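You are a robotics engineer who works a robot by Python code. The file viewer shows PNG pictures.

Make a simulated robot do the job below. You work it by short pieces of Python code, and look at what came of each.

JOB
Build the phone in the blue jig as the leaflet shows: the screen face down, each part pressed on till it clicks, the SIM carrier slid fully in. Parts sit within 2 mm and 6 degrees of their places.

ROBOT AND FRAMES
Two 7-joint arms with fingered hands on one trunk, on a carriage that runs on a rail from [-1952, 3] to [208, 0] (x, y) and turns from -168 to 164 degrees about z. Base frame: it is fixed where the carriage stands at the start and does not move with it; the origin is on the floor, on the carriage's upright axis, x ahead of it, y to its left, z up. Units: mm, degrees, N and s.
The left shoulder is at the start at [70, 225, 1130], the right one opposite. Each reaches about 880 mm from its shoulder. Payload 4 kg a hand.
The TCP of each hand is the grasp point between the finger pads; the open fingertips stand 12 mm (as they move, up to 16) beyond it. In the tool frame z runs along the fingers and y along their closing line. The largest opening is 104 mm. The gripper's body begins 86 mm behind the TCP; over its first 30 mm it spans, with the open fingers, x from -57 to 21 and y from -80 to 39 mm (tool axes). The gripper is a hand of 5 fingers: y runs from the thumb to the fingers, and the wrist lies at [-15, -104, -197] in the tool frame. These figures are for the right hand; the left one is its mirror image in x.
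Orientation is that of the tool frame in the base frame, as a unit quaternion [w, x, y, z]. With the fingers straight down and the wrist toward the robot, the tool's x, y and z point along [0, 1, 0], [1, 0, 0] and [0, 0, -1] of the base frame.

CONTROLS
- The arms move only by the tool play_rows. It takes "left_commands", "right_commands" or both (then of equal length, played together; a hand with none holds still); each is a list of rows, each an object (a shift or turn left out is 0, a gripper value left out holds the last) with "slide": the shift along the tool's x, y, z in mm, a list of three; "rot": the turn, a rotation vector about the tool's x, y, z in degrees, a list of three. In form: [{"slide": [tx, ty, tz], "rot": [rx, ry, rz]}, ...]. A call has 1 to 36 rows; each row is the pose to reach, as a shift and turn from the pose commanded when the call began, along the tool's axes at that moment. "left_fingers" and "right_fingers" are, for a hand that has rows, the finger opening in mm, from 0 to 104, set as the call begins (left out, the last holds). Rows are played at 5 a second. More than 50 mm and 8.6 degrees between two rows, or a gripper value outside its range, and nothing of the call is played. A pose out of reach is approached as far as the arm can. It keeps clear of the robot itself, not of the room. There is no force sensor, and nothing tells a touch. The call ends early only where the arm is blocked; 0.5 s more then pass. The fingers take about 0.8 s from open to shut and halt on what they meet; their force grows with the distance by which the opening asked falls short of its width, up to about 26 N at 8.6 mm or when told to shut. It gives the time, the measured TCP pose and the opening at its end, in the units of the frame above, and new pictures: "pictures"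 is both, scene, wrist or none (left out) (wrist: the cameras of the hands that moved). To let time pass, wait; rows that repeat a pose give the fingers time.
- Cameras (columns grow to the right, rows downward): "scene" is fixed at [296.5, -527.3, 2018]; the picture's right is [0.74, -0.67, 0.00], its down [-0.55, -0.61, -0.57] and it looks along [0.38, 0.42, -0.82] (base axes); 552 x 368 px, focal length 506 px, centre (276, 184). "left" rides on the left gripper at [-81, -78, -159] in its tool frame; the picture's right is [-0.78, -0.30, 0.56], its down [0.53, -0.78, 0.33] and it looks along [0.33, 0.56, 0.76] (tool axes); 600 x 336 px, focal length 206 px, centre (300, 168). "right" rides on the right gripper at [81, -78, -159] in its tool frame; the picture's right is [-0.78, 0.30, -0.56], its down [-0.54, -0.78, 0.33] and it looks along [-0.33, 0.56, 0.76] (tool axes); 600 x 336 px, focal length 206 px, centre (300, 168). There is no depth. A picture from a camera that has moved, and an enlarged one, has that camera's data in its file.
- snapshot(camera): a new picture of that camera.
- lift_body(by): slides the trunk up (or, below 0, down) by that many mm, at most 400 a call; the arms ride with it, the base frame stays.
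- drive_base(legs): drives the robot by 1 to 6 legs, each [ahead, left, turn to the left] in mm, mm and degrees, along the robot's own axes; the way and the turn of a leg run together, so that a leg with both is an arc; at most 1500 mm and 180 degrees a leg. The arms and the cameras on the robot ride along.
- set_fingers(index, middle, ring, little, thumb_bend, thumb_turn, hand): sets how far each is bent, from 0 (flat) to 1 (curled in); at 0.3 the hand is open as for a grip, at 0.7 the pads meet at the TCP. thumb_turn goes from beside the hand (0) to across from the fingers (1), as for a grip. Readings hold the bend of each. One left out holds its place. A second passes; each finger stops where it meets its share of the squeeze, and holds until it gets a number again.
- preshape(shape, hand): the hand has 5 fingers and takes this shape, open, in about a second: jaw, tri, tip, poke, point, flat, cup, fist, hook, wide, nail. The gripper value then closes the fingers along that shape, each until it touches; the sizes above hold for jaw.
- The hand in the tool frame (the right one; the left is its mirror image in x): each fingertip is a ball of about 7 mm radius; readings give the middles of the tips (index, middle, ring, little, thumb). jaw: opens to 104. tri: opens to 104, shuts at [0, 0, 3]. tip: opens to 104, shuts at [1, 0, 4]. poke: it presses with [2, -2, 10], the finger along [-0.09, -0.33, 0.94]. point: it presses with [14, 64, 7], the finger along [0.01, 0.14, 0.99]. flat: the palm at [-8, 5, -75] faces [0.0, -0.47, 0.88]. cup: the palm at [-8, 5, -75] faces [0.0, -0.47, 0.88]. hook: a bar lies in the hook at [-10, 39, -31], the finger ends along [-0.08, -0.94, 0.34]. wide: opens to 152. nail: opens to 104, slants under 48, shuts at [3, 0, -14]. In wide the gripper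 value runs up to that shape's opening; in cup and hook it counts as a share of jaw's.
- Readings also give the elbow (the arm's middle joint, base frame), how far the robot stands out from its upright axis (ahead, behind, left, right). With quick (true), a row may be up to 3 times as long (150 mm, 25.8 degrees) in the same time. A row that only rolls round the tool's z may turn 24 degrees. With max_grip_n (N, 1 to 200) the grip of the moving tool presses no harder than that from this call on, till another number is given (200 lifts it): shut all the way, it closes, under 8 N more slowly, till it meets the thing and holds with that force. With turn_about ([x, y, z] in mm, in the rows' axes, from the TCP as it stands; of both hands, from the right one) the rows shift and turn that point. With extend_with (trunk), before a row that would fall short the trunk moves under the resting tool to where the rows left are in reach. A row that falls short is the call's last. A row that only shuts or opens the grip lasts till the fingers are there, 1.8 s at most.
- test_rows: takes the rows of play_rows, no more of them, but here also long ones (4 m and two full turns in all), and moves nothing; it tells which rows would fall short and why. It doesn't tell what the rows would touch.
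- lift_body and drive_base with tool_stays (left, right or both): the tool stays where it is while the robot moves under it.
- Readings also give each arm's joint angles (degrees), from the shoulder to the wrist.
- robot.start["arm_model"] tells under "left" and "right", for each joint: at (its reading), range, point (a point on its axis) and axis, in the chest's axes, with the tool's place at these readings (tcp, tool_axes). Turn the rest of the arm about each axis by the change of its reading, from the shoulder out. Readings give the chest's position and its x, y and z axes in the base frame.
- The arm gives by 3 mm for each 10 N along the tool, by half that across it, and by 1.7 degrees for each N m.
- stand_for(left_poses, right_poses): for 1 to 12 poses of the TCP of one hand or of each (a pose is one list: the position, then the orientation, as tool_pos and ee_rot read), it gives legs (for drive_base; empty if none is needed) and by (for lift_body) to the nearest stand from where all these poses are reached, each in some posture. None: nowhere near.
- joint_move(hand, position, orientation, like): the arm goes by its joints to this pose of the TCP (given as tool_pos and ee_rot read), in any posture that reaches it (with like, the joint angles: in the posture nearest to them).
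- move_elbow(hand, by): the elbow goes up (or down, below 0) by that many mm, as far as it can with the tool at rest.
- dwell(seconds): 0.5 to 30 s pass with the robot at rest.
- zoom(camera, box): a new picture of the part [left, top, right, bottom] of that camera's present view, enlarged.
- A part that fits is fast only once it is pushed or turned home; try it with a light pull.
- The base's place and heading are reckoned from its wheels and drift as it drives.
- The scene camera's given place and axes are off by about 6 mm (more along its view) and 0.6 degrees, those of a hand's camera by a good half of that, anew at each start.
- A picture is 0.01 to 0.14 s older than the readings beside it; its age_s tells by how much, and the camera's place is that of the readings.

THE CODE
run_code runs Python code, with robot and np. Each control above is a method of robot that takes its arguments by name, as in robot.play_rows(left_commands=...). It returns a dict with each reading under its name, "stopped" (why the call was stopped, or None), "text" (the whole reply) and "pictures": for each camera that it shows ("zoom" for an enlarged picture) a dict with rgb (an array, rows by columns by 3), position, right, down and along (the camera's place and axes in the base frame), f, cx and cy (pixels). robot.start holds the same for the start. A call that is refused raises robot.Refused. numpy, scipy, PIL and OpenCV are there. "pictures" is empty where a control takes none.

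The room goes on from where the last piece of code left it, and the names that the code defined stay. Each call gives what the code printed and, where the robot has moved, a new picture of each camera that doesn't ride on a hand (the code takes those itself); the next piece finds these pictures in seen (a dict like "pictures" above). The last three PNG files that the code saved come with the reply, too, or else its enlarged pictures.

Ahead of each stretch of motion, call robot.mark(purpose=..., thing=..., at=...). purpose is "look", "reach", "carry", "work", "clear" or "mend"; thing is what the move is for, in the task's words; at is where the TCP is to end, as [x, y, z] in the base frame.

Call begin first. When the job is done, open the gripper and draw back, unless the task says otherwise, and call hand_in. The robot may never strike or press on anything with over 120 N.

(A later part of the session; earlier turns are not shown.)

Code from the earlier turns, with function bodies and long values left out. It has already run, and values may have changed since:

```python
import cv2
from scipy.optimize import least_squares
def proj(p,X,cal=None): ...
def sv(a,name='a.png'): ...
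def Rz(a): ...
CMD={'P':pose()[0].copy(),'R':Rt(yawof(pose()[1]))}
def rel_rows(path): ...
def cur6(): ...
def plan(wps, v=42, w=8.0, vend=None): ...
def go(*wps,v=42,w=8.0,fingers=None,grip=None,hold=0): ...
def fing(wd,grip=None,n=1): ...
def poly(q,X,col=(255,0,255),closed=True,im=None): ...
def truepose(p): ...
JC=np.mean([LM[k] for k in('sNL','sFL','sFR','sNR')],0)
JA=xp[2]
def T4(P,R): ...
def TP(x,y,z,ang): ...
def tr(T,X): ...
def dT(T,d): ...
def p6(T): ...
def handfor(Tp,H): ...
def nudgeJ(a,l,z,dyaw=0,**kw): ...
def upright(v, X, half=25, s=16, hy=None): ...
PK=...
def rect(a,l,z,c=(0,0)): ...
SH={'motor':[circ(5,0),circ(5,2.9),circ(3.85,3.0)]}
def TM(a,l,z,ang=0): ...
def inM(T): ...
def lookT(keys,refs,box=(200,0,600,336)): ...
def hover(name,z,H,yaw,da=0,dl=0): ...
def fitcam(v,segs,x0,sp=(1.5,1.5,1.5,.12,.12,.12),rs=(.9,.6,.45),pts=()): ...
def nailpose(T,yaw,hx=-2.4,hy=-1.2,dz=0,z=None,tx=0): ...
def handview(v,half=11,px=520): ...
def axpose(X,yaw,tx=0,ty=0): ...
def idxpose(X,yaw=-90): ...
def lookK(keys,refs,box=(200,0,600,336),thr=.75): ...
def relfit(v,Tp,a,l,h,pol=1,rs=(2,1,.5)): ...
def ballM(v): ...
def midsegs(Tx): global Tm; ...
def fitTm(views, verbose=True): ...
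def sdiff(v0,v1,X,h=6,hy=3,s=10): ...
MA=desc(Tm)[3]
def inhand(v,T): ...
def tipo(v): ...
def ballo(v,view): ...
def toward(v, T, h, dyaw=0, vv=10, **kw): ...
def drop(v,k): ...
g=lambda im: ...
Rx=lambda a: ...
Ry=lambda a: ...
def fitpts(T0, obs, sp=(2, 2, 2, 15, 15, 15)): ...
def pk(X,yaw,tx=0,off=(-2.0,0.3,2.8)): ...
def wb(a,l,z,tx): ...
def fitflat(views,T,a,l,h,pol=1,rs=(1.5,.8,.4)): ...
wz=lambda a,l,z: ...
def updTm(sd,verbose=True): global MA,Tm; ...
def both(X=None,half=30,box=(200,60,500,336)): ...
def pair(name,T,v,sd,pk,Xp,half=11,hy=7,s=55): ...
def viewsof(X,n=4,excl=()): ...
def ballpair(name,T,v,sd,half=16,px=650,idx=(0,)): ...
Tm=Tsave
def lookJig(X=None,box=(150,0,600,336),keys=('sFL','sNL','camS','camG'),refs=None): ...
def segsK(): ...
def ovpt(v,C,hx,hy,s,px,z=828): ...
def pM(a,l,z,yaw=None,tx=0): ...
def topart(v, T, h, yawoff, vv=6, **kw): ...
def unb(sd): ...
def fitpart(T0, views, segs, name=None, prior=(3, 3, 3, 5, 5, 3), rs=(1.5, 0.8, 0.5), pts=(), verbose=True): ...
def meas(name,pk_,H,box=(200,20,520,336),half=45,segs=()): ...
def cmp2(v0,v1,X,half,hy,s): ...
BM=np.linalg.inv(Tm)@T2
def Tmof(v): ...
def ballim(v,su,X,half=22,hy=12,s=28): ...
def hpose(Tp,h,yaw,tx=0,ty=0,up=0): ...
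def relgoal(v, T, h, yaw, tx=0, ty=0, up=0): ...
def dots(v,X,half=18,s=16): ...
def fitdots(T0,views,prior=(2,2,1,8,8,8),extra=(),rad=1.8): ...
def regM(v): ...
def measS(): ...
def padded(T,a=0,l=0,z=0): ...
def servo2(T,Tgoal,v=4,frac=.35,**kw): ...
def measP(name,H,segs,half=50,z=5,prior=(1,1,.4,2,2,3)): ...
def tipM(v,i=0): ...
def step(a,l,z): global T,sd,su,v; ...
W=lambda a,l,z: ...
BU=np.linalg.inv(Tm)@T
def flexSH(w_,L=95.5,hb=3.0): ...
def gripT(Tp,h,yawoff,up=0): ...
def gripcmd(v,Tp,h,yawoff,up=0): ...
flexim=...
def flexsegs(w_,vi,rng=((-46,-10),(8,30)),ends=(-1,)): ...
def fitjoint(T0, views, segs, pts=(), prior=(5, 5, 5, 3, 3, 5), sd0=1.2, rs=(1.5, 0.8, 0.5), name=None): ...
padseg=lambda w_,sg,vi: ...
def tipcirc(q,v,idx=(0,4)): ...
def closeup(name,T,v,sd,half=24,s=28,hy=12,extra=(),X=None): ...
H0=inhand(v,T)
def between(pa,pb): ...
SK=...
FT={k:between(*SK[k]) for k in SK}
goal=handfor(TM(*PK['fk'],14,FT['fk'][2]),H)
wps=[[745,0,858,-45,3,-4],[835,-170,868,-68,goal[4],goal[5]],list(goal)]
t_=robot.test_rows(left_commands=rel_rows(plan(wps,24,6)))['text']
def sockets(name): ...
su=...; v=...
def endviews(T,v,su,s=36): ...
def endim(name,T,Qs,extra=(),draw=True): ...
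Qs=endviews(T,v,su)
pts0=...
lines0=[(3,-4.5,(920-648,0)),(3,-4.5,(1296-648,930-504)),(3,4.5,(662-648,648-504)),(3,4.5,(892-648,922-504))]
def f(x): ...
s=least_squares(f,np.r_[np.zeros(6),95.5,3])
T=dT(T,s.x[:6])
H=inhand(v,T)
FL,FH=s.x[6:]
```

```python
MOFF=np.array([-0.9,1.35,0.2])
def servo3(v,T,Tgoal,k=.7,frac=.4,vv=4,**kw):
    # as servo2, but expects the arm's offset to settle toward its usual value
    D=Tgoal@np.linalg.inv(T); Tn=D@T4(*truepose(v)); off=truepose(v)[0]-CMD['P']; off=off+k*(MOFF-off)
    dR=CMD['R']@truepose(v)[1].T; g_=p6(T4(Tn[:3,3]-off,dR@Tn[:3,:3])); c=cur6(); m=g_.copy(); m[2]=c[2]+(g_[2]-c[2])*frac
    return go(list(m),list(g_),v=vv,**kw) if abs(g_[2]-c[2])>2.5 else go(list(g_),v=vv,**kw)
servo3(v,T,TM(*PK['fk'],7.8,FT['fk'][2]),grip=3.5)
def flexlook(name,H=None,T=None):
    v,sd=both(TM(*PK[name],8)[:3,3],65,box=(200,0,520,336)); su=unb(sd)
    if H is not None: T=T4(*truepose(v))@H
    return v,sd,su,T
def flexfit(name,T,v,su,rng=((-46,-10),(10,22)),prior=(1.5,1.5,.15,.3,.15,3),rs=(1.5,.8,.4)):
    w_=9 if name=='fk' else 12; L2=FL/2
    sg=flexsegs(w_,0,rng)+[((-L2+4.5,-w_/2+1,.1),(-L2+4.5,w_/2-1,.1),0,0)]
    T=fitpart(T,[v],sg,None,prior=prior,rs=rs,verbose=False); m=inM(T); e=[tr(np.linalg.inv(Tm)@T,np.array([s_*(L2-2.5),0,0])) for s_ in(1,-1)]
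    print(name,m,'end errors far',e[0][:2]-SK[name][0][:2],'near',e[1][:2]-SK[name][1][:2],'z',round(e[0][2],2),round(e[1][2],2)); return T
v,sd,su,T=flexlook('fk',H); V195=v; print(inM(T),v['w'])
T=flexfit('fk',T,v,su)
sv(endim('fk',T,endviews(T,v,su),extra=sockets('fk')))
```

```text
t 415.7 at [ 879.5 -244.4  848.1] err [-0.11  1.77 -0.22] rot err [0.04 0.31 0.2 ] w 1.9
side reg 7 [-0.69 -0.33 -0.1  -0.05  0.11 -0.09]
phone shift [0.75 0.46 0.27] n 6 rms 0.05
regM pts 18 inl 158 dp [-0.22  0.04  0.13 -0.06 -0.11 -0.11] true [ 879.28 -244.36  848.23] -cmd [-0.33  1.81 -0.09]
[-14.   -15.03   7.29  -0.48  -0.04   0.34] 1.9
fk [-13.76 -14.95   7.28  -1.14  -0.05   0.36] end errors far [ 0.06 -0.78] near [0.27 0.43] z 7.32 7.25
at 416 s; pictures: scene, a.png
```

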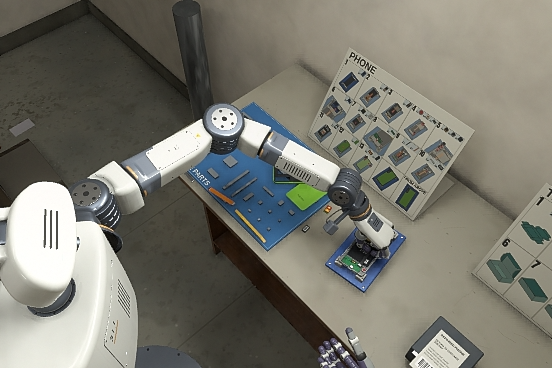

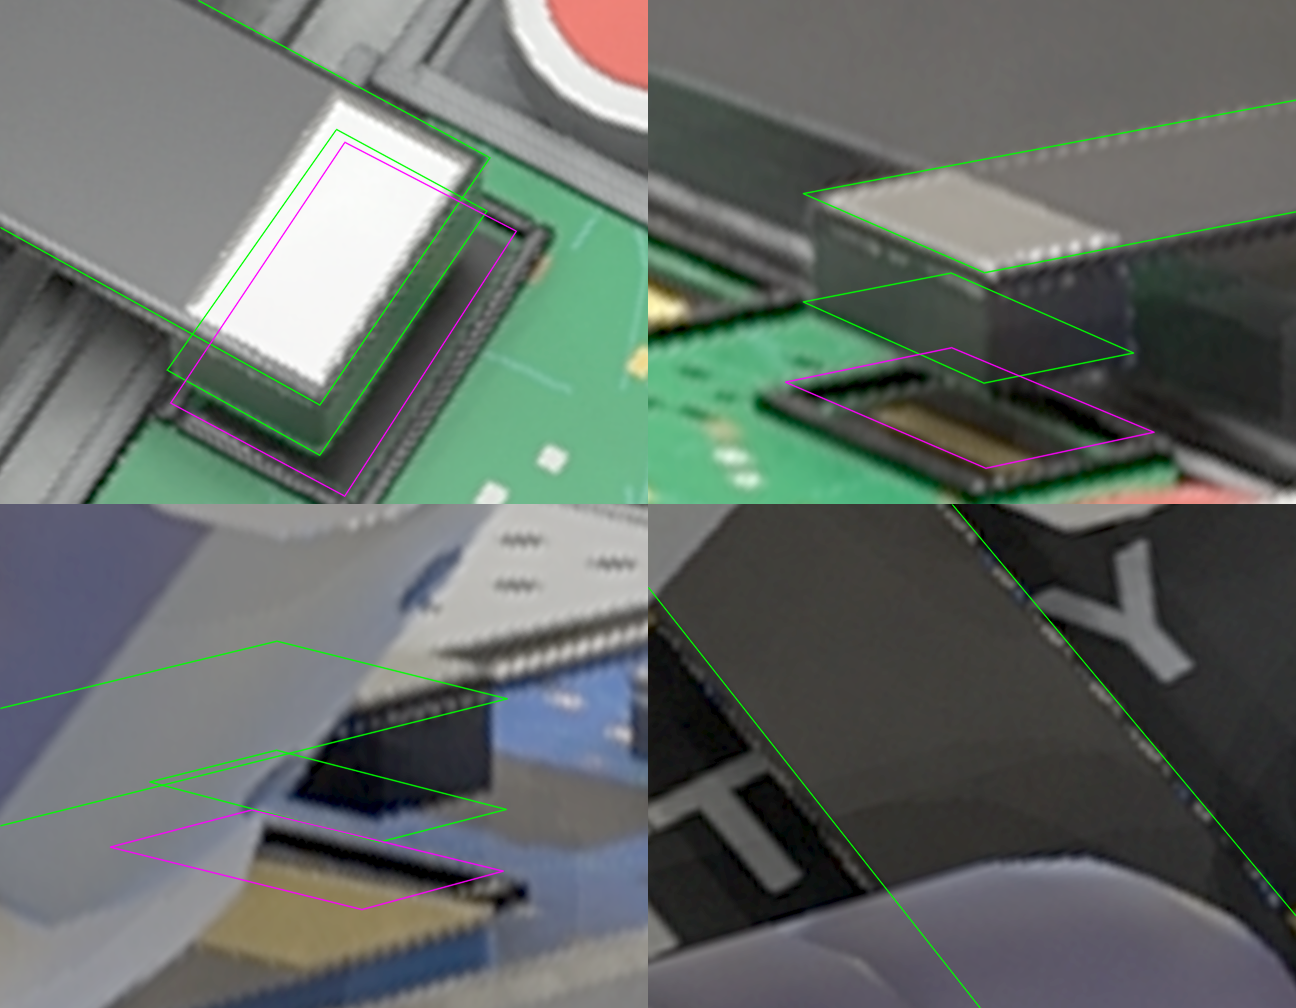

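```python
import inspect
print(CMD, cur6())
```

```text
{'P': array([ 879.61, -246.17,  848.32]), 'R': array([[ 0.97,  0.25,  0.  ],
       [ 0.25, -0.97, -0.02],
       [-0.  ,  0.02, -1.  ]])} [ 879.61 -246.17  848.32  -75.27   -1.21   -0.2 ]
at 416 s; pictures: none, as the robot has not moved
```

```python
v,sd,su,T=flexlook('fk',H)
T=flexfit('fk',T,v,su)
sv(endim('fk',T,endviews(T,v,su),extra=sockets('fk')),'a.png')
sv(closeup('fk',T,v,su),'b.png')
sv(cv2.resize(g(v['rgb']),None,fx=1,fy=1),'c.png'); print(v['rgb'].shape,SK,MOFF)
```

```text
side reg 7 [-0.69 -0.33 -0.11 -0.05  0.11 -0.09]
phone shift [0.75 0.45 0.27] n 6 rms 0.05
regM pts 18 inl 158 dp [-0.23  0.03  0.15 -0.08 -0.12 -0.11] true [ 879.27 -244.37  848.25] -cmd [-0.33  1.8  -0.07]
fk [-13.76 -14.63   7.31  -0.54  -0.05   0.31] end errors far [0.07 0.01] near [0.27 0.28] z 7.35 7.27
(2016, 1920, 3) {'fk': (array([ 31.31, -15.07,   1.1 ]), array([-59.17, -14.48,   0.82])), 'fo': (array([31.2 ,  3.93,  1.2 ]), array([-59.1 ,   4.52,   0.89]))} [-0.9   1.35  0.2 ]
at 416 s; pictures: a.png, b.png
```

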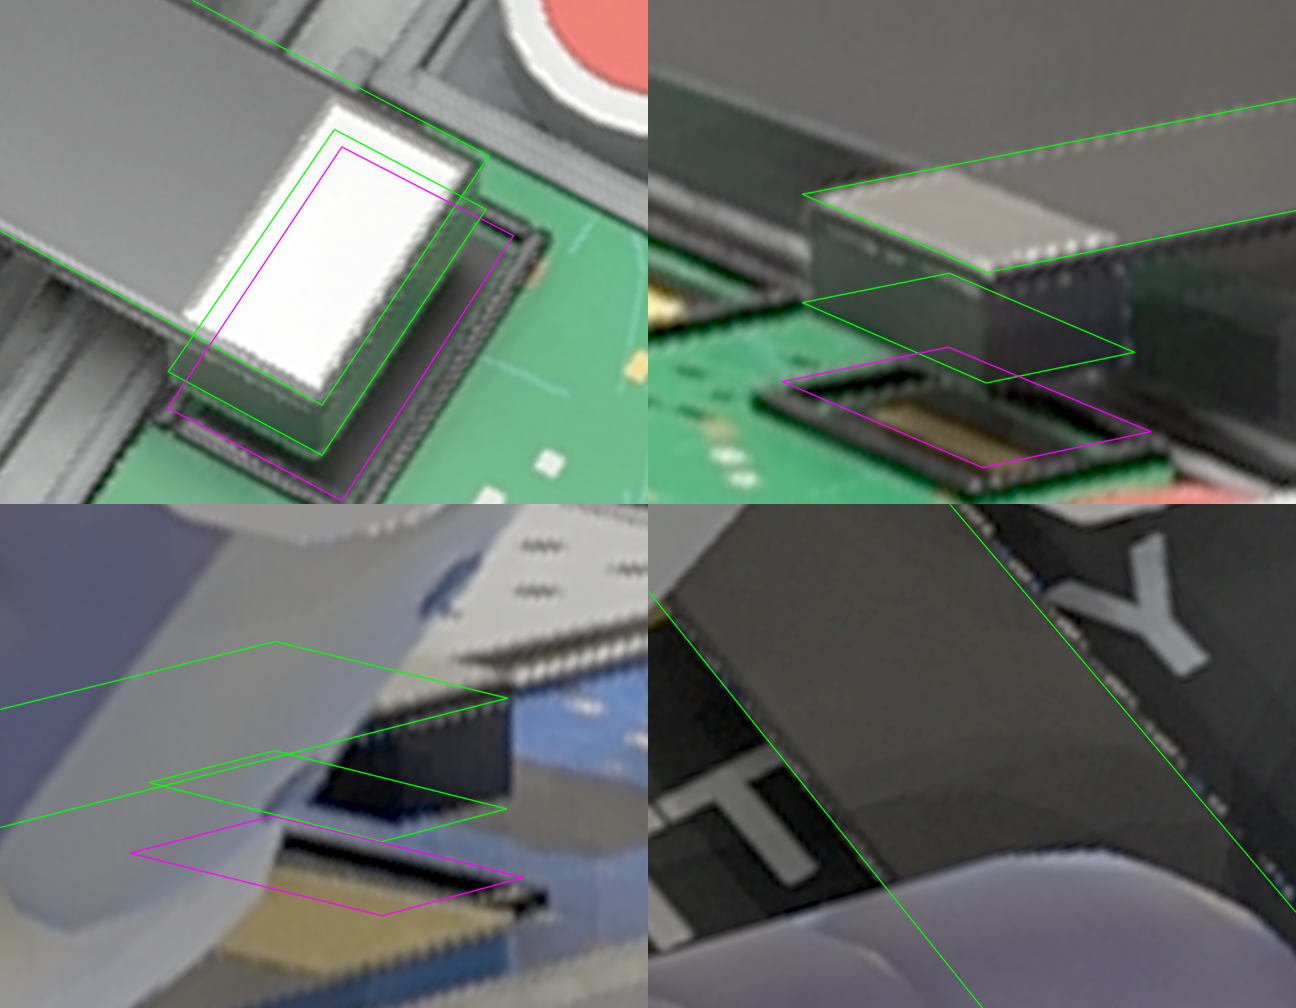

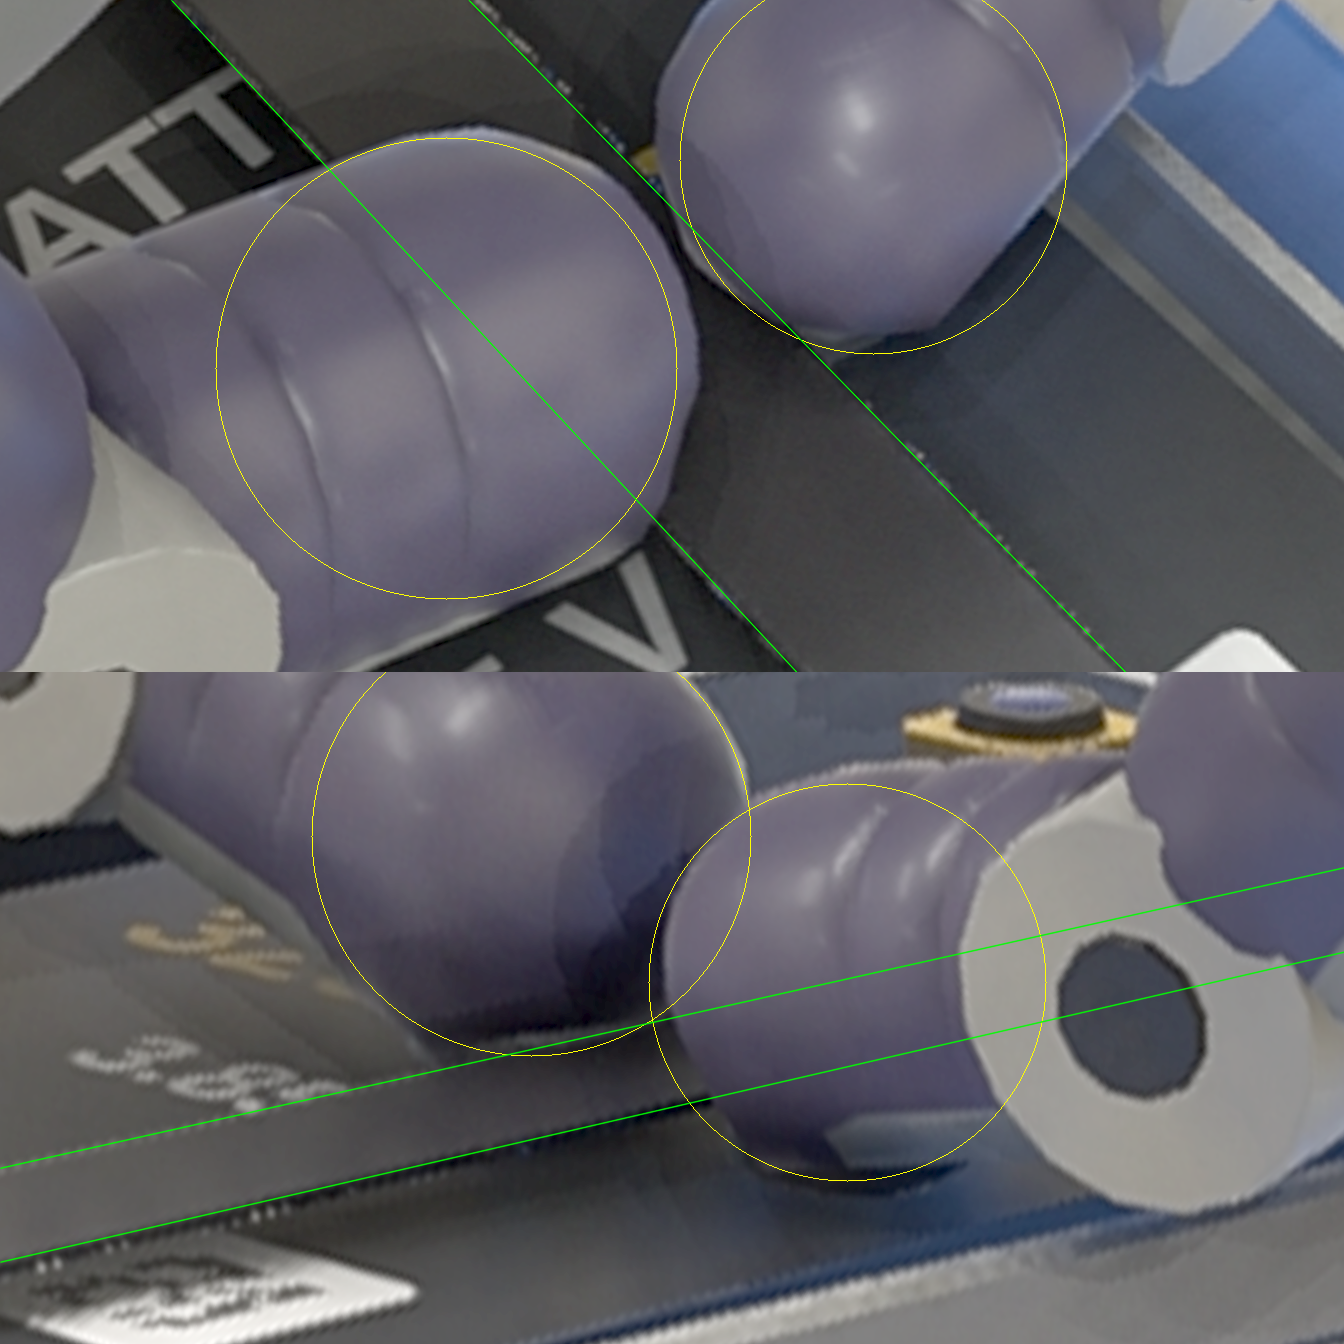

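```python
V196=v; SD196=sd; T196=T
robot.mark(purpose='carry',thing='black flex cable',at=list(CMD['P']+[0,0,-1.5]))
nudgeJ(0,0,-1.4,v=2,hold=1)
v,sd,su,T=flexlook('fk',H)
T=flexfit('fk',T,v,su)
sv(endim('fk',T,endviews(T,v,su),extra=sockets('fk')),'a.png')
print(sdiff(SD196,sd,tr(T196,np.array([-45,0,0])),3,2))
```

```text
t 416.3 at [ 878.3 -246.3  848.3] err [-1.31 -0.13  1.38] rot err [-0.05  0.06  0.22] w 2.3
side reg 7 [-0.67 -0.28 -0.06 -0.06  0.11 -0.09]
phone shift [0.75 0.48 0.24] n 6 rms 0.04
regM pts 17 inl 153 dp [ 0.5   1.17 -0.71 -0.1   0.03 -0.13] true [ 878.8  -245.13  847.59] -cmd [-0.81  1.04  0.67]
fk [-14.41 -15.49   6.64  -0.65  -0.13   0.19] end errors far [-0.59 -0.94] near [-0.38 -0.49] z 6.74 6.53
[-0.09  0.85  0.97]
at 416 s; pictures: scene, a.png
```

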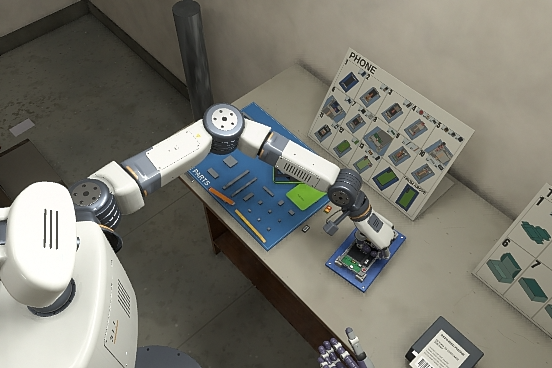

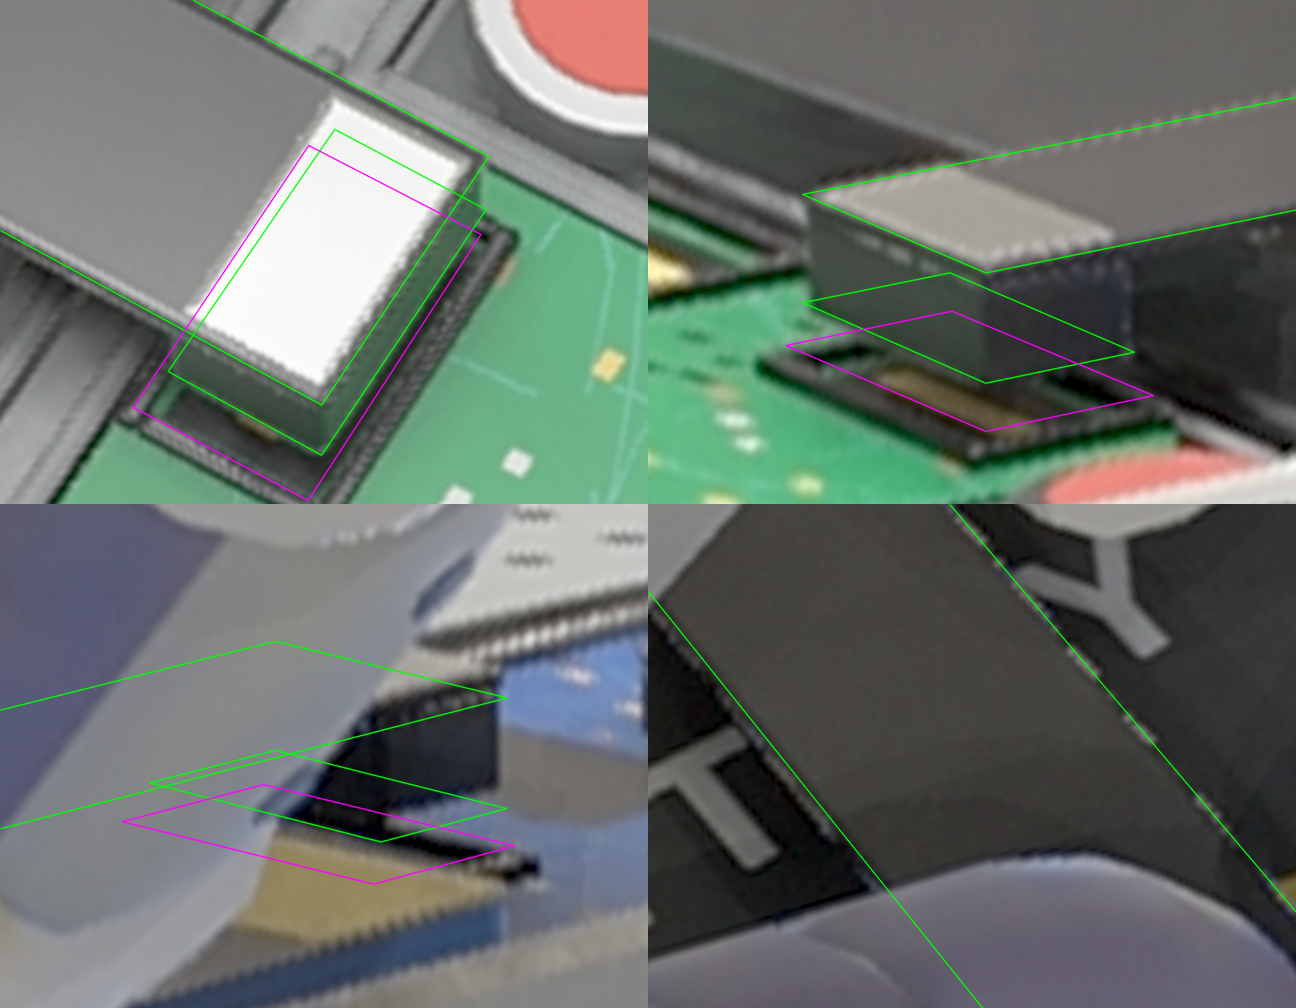

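```python
V197=v; SD197=sd; T197=T
nudgeJ(0.55,0.7,-0.3,0.3,v=2,hold=1)
v,sd,su,T=flexlook('fk',H)
T=flexfit('fk',T,v,su)
sv(endim('fk',T,endviews(T,v,su),extra=sockets('fk')),'a.png')
print(sdiff(SD197,sd,tr(T197,np.array([-45,0,0])),3,2))
```

```text
t 417.0 at [ 878.4 -246.1  848.1] err [-1.65 -0.7   1.48] rot err [-0.06  0.18 -0.21] w 2.4
side reg 7 [-1.06 -0.28  0.01 -0.05  0.08 -0.11]
phone shift [0.78 0.51 0.23] n 6 rms 0.05
regM pts 17 inl 148 dp [ 0.45  1.2  -0.58 -0.11 -0.04 -0.03] true [ 878.85 -244.9   847.52] -cmd [-1.21  0.5   0.9 ]
fk [-14.32 -15.42   6.57  -1.33  -0.08   0.17] end errors far [-0.51 -1.41] near [-0.28  0.11] z 6.64 6.51
[-0.13 -0.02  0.99]
at 417 s; pictures: scene, a.png
```

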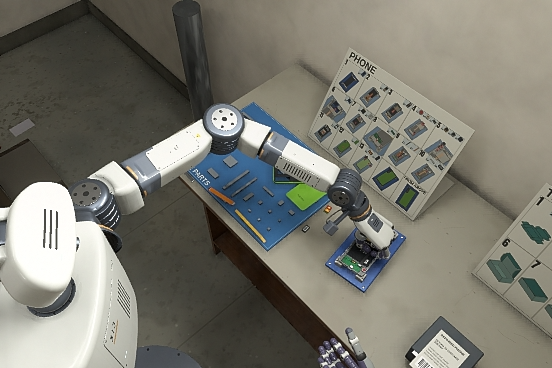

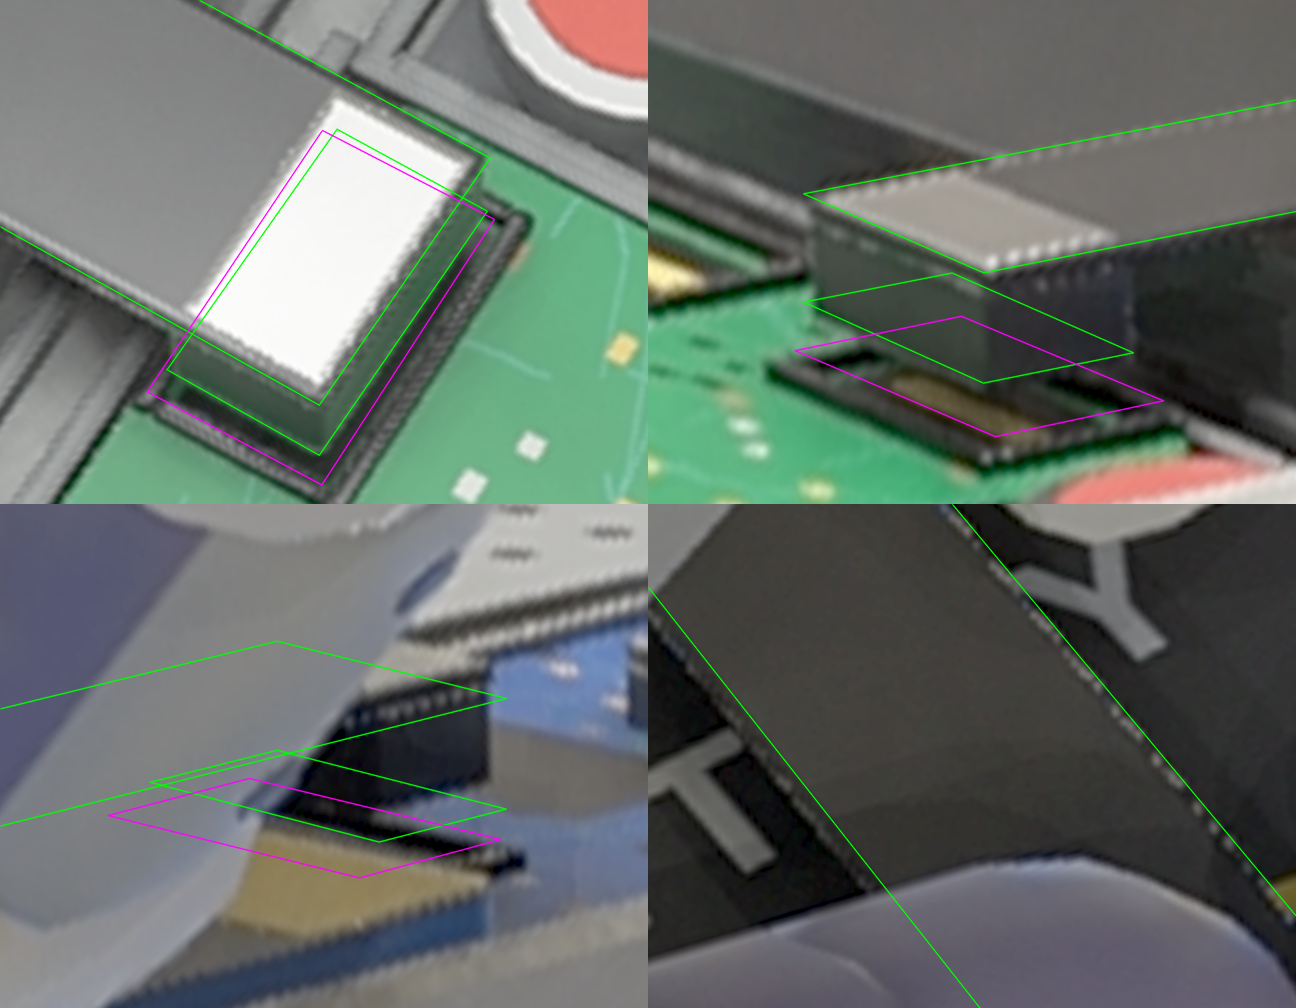

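```python
V198=v; SD198=sd; T198=T197
nudgeJ(0.1,0.25,0.7,0,v=2,hold=1)
v,sd,su,T=flexlook('fk',H)
print(inM(T))
T=flexfit('fk',T,v,su,rng=((-46,-10),(10,30)))
sv(endim('fk',T,endviews(T,v,su),extra=sockets('fk')),'a.png')
print(sdiff(SD198,sd,tr(T197,np.array([-45,0,0])),3,2))
```

```text
t 417.8 at [ 878.5 -244.6  847. ] err [-1.62  0.54 -0.32] rot err [-0.03 -0.05 -0.08] w 2.8
side reg 7 [-0.84 -0.19 -0.04 -0.05  0.1  -0.11]
phone shift [0.75 0.71 0.07] n 6 rms 0.05
regM pts 17 inl 146 dp [ 0.11  0.61  0.38 -0.13  0.17 -0.09] true [ 878.61 -243.99  847.38] -cmd [-1.51  1.15  0.06]
[-14.56 -14.84   6.43  -0.23  -0.09   0.19]
fk [-14.34 -14.74   6.44  -1.17  -0.1    0.17] end errors far [-0.52 -0.6 ] near [-0.3   0.67] z 6.52 6.36
[-0.69 -0.15  0.99]
at 418 s; pictures: scene, a.png
```

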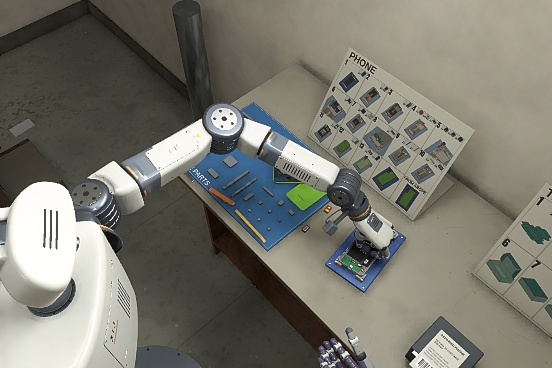

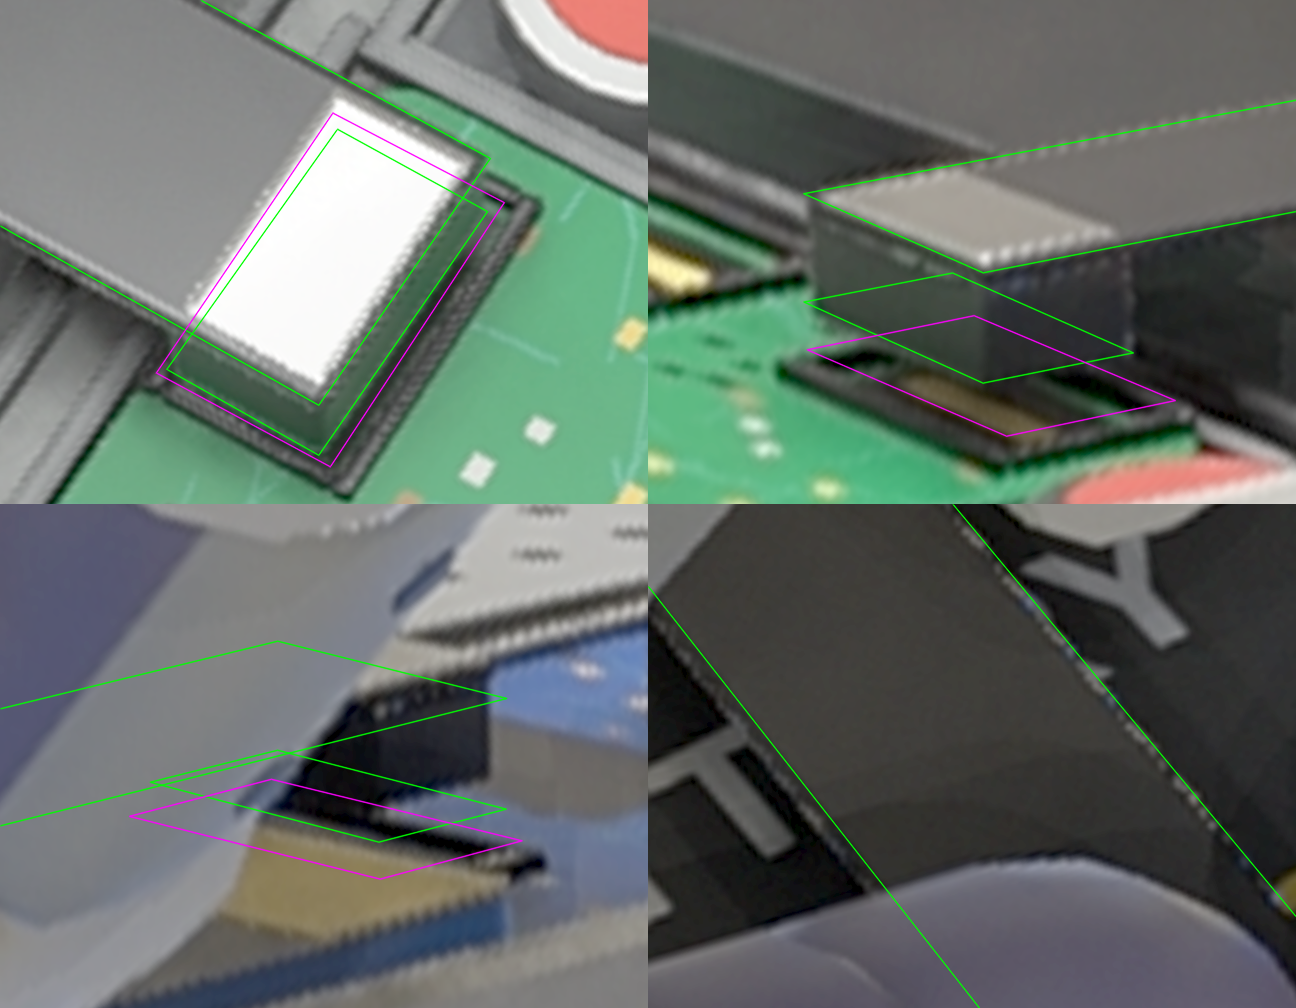

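```python
V199=v; SD199=sd; T199=T
robot.mark(purpose='clear',thing='black flex cable',at=list(CMD['P']))
fing(11,3.5,n=3)
v,sd,su,_=flexlook('fk')
T=Tm@TP(*FT['fk'][:2],5.6,-0.37) if False else TM(-14.2,-14.8,5.6,-0.4)
T=flexfit('fk',T,v,su,rng=((-46,-10),(10,30)),prior=(1.5,1.5,.6,.3,.3,3))
sv(endim('fk',T,endviews(T,v,su),extra=sockets('fk')),'a.png')
sv(closeup('fk',T,v,su),'b.png')
```

```text
w 9.3 [[-2.4, 10.0, -14.4], [8.7, -3.1, -55.3], [25.3, -5.7, -62.2], [35.9, -6.1, -68.4], [-2.5, -13.2, -14.8]] [-1.92  0.74 -0.72]
side reg 7 [-0.93 -0.14  0.09 -0.06  0.09 -0.1 ]
phone shift [0.78 0.26 0.11] n 5 rms 0.03
regM pts 17 inl 128 dp [ 0.18  0.83  0.34 -0.15 -0.05 -0.24] true [ 878.38 -243.57  846.94] -cmd [-1.74  1.57 -0.38]
fk [-14.03 -15.24   5.53  -2.07  -0.07   0.03] end errors far [-0.23 -1.8 ] near [0.03 0.88] z 5.58 5.47
at 419 s; pictures: scene, a.png, b.png
```

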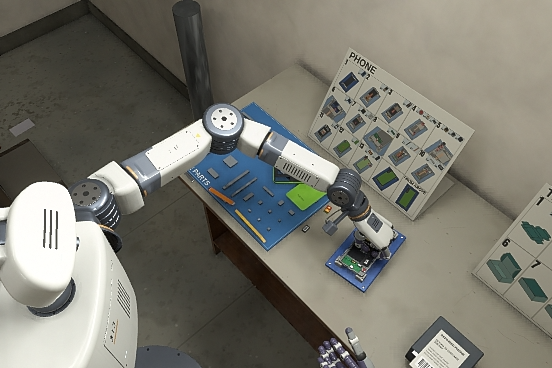

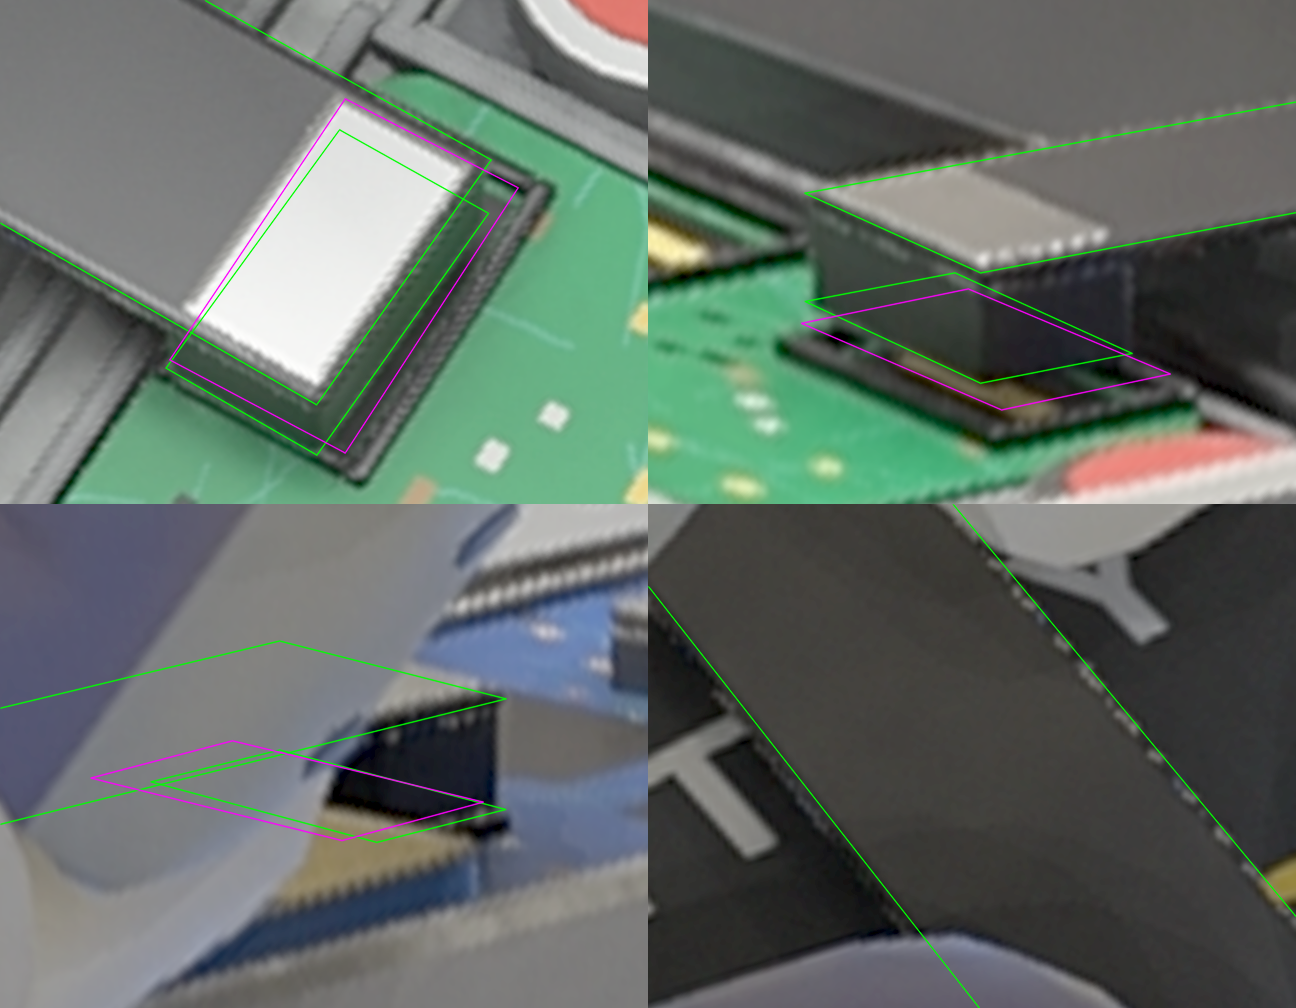

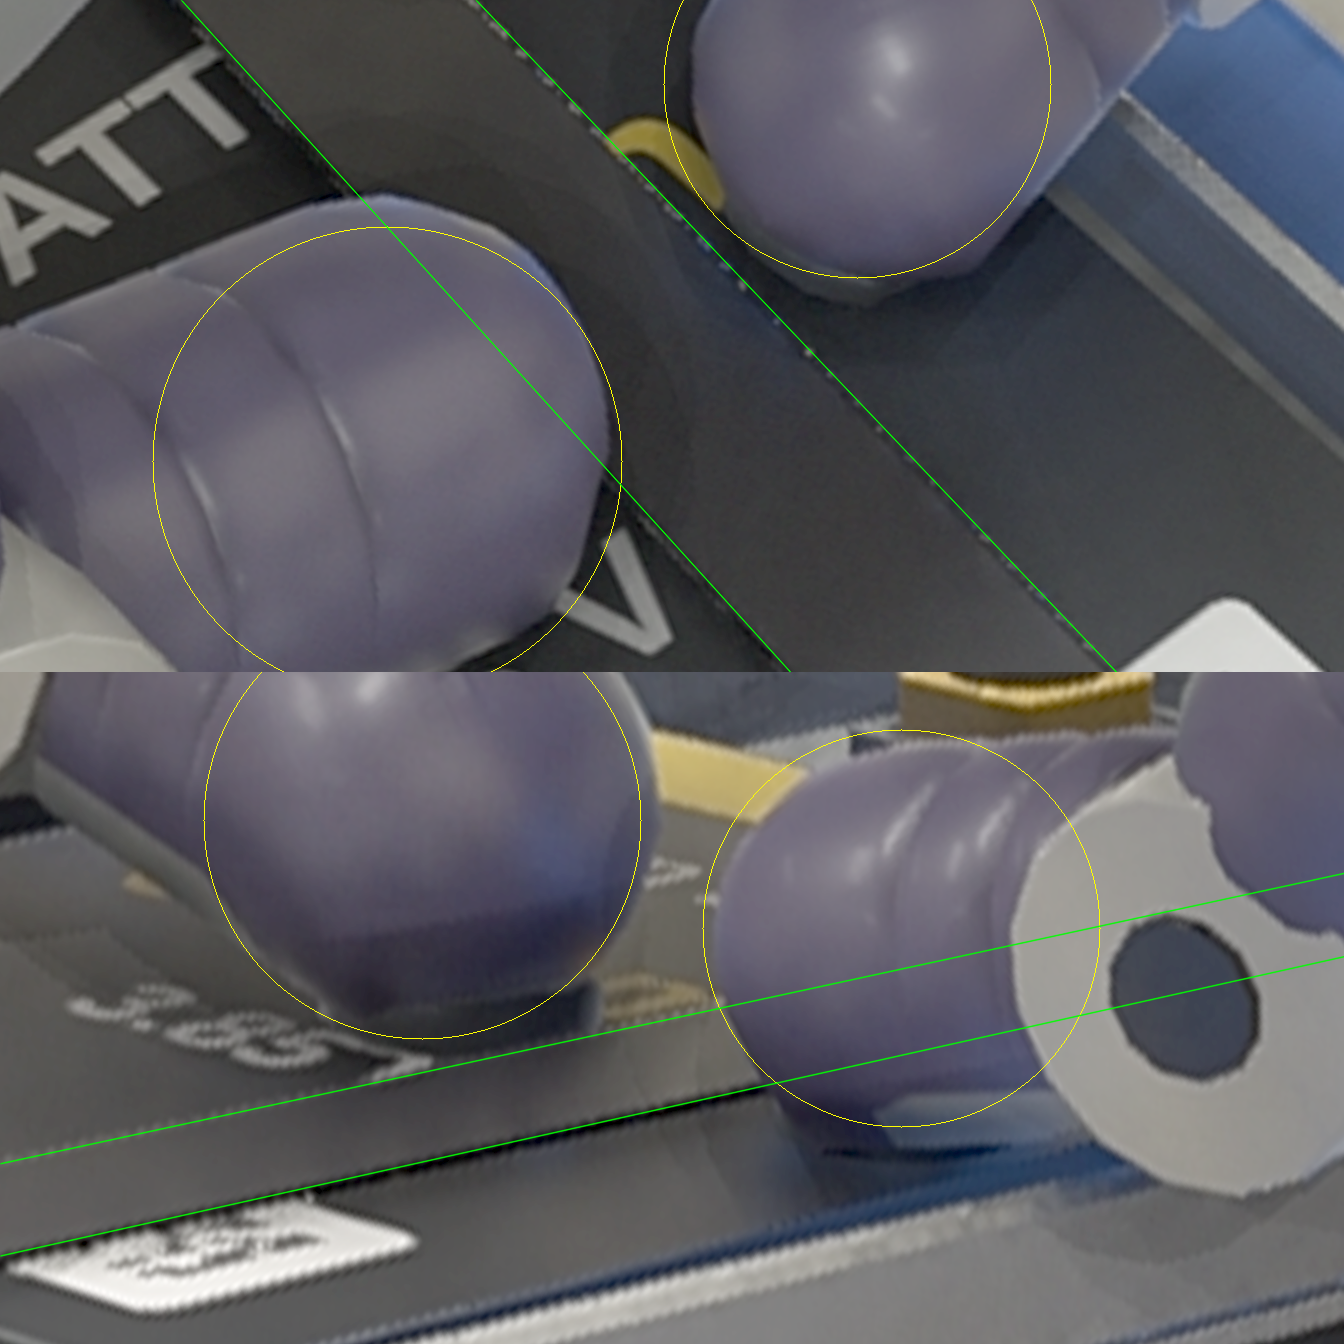

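```python
V200=v; SD200=sd; T200=T
print([tipM(v,i) for i in (0,4)])
for rng in [((-46,-12),(12,34)),((-46,-20),),((10,34),)]:
    for T0 in (TM(-14.2,-14.8,5.5,-0.4),T200):
        flexfit('fk',T0,v,su,rng=rng,prior=(1.5,1.5,.2,.3,.2,3))
q=upright(v,tr(T,np.array([20,0,0.])),30,20,22); q['rgb']=g(q['rgb']).copy()
for o in SH['fk']: poly(q,tr(T,o),(0,255,0))
for o in sockets('fk'): poly(q,o,(255,0,255))
sv(q['rgb'],'a.png')
```

```text
[array([-12.18, -25.33,  12.17]), array([-14.77,  -2.27,  12.02])]
fk [-14.03 -15.27   5.48  -2.11  -0.03   0.05] end errors far [-0.23 -1.87] near [0.04 0.88] z 5.51 5.46
fk [-14.01 -15.24   5.5   -2.05  -0.1    0.1 ] end errors far [-0.21 -1.79] near [0.04 0.85] z 5.57 5.42
fk [-14.01 -15.1    5.46  -1.79  -0.03   0.12] end errors far [-0.2  -1.45] near [0.04 0.79] z 5.49 5.43
fk [-14.   -15.14   5.48  -1.84  -0.1    0.14] end errors far [-0.2  -1.53] near [0.05 0.8 ] z 5.56 5.41
fk [-14.04 -15.43   5.51  -1.52  -0.    -0.  ] end errors far [-0.22 -1.56] near [0.01 0.26] z 5.51 5.51
fk [-14.03 -15.43   5.53  -1.43  -0.07   0.02] end errors far [-0.22 -1.49] near [0.01 0.18] z 5.58 5.48
at 419 s; pictures: a.png
```

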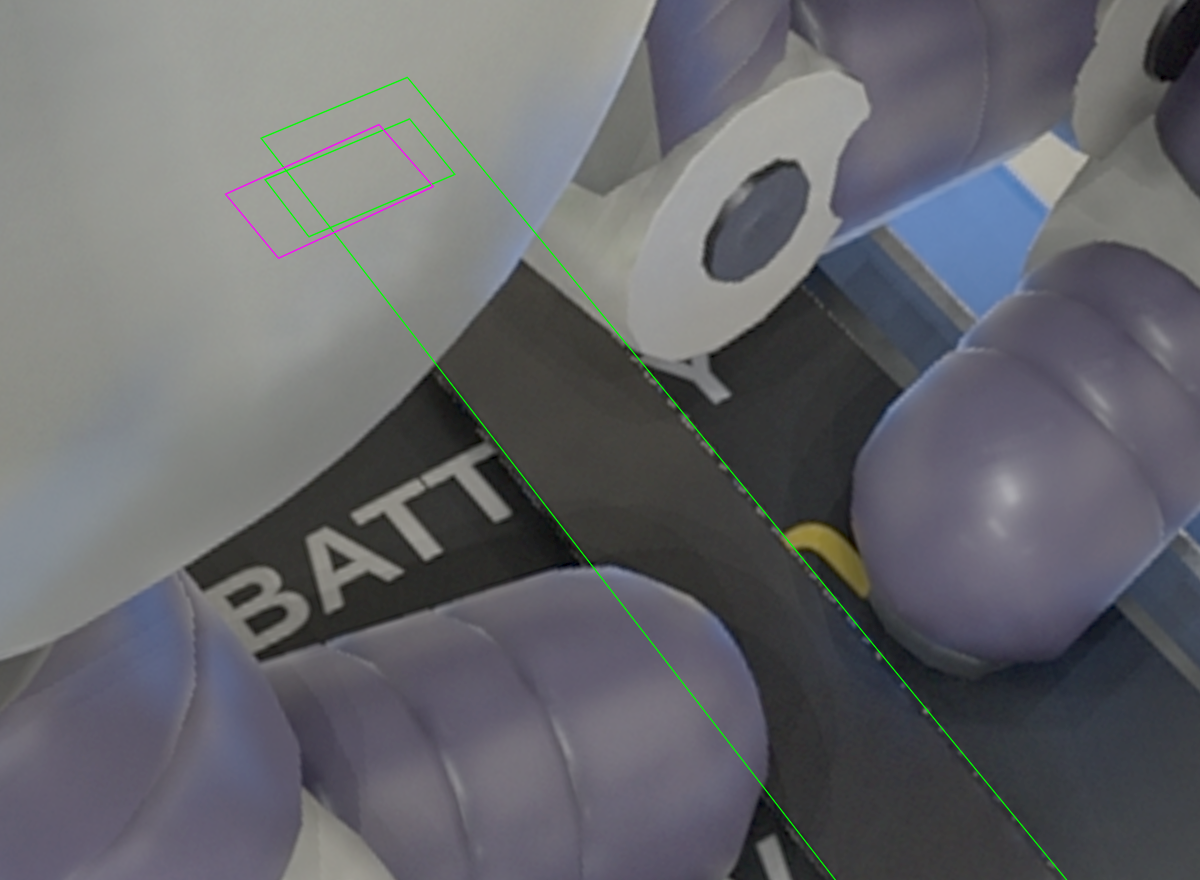

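```python
c=cur6(); J=lambda a,l,z:np.r_[Rz(JA)@np.array([a,l,z],float),0,0,0]
print(JA,MA)
JM=lambda a,l,z:np.r_[Tm[:3,:3]@np.array([a,l,z],float),0,0,0]
w1=c+JM(14,-0.6,0.4); w2=c+JM(27,-0.6,0.3); w3=c+JM(28,1.5,0.2)
robot.mark(purpose='work',thing='black flex cable',at=list(w3[:3]))
go(list(w1),list(w2),v=12); go(list(w3),v=1.2,hold=1)
v,sd,su,_=flexlook('fk')
print([tipM(v,i) for i in (0,4)])
T=flexfit('fk',T200,v,su,rng=((-46,-20),(-20,15)),prior=(1.5,1.5,.2,.3,.2,3))
sv(endim('fk',T,endviews(T,v,su),extra=sockets('fk')),'a.png')
sv(closeup('fk',T,v,su,X=tr(T,np.array([28,0,2.]))),'b.png')
```

```text
8.147039332068077 8.542926630780748
t 420.5 at [ 905.4 -241.6  847.7] err [-1.51  0.12  0.13] rot err [ 0.05  0.19 -0.1 ] w 12.1
t 421.5 at [ 907.6 -238.9  847.1] err [ 0.02  0.59 -0.36] rot err [-0.05  0.06 -0.21] w 12.4
Traceback (most recent call last):
  File "code308", line 9, in flexlook
    v,sd=both(TM(*PK[name],8)[:3,3],65,box=(200,0,520,336)); su=unb(sd)
         ~~~~^^^^^^^^^^^^^^^^^^^^^^^^^^^^^^^^^^^^^^^^^^^^^^
  File "code142", line 16, in both
    time.sleep(1); sd=side(X,half); updTm(sd); v=look(box); setpose(v,*v['raw']) if np.linalg.norm(v['raw'][0]-v['pose'][0])>3 else None; regM(v); return v,sd
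                      ~~~~^^^^^^^^
  File "code73", line 14, in side
    a=upright(R1,Xc,8,6,3.5)['rgb']; qb=upright(v,Xc,14,6,9.5); m=cv2.matchTemplate(cv2.GaussianBlur(qb['rgb'],(0,0),1.2),cv2.GaussianBlur(a,(0,0),1.2),cv2.TM_CCOEFF_NORMED); i,j=np.unravel_index(np.argmax(m),m.shape)
      ~~~~~~~^^^^^^^^^^^^^^^
  File "code67", line 4, in upright
    R,T=camRT(v); X=np.array(X,float); a=X-T; D=np.linalg.norm(a); a/=D; r=np.cross(a,[0,0,1.]); r/=np.linalg.norm(r); d=np.cross(a,r); hy=hy or half
                                         ~^~
ValueError: operands could not be broadcast together with shapes (6,) (3,)
at 422 s; pictures: scene, 8839_zoom.png, 8840_zoom.png, 8841_zoom.png
```

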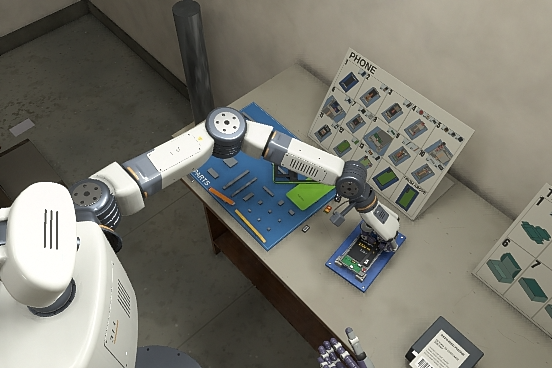

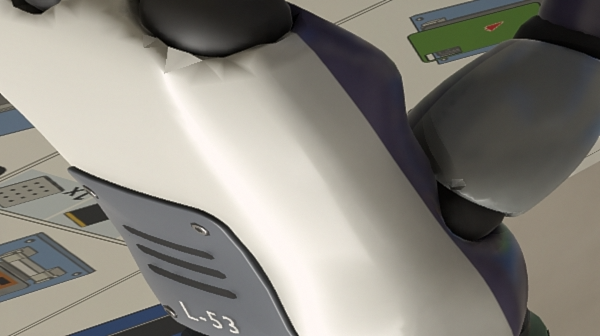

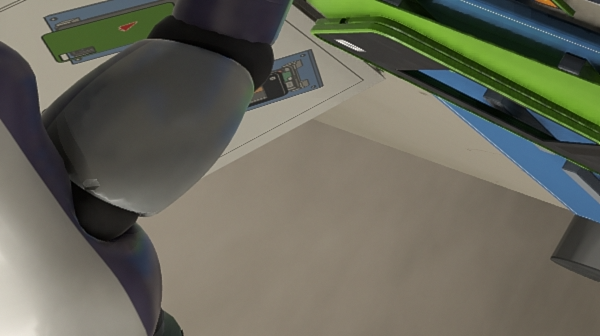

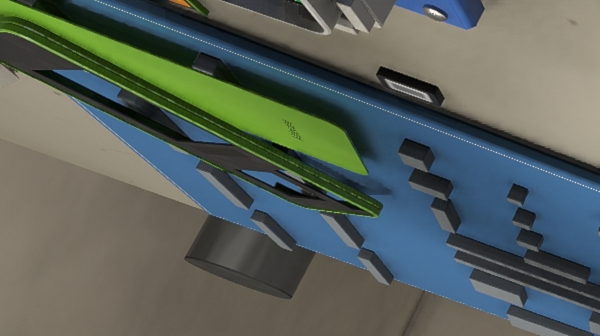

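```python
import linecache
def J(a,l,z): return np.array([JC[0],JC[1],0])+Rz(JA)@np.array([a,l,0])+[0,0,z]
v,sd,su,_=flexlook('fk')
print([tipM(v,i) for i in (0,4)])
T=flexfit('fk',T200,v,su,rng=((-46,-20),(-20,15)),prior=(1.5,1.5,.2,.3,.2,3))
sv(endim('fk',T,endviews(T,v,su),extra=sockets('fk')),'a.png')
sv(closeup('fk',T,v,su,X=tr(T,np.array([28,0,2.]))),'b.png')
```

```text
side reg 7 [-0.56  0.02 -0.36 -0.06  0.12 -0.09]
phone shift [0.48 0.05 0.15] n 3 rms 0.02
regM pts 27 inl 206 dp [-0.2   0.13  0.85 -0.08 -0.02 -0.01] true [ 907.4  -238.77  847.95] -cmd [-0.19  0.72  0.49]
[array([ 17.15, -27.99,  13.1 ]), array([14.88, -1.67, 13.11])]
fk [-13.95 -15.11   5.45  -1.79  -0.1    0.23] end errors far [-0.14 -1.46] near [0.1  0.78] z 5.53 5.37
at 422 s; pictures: a.png, b.png
```

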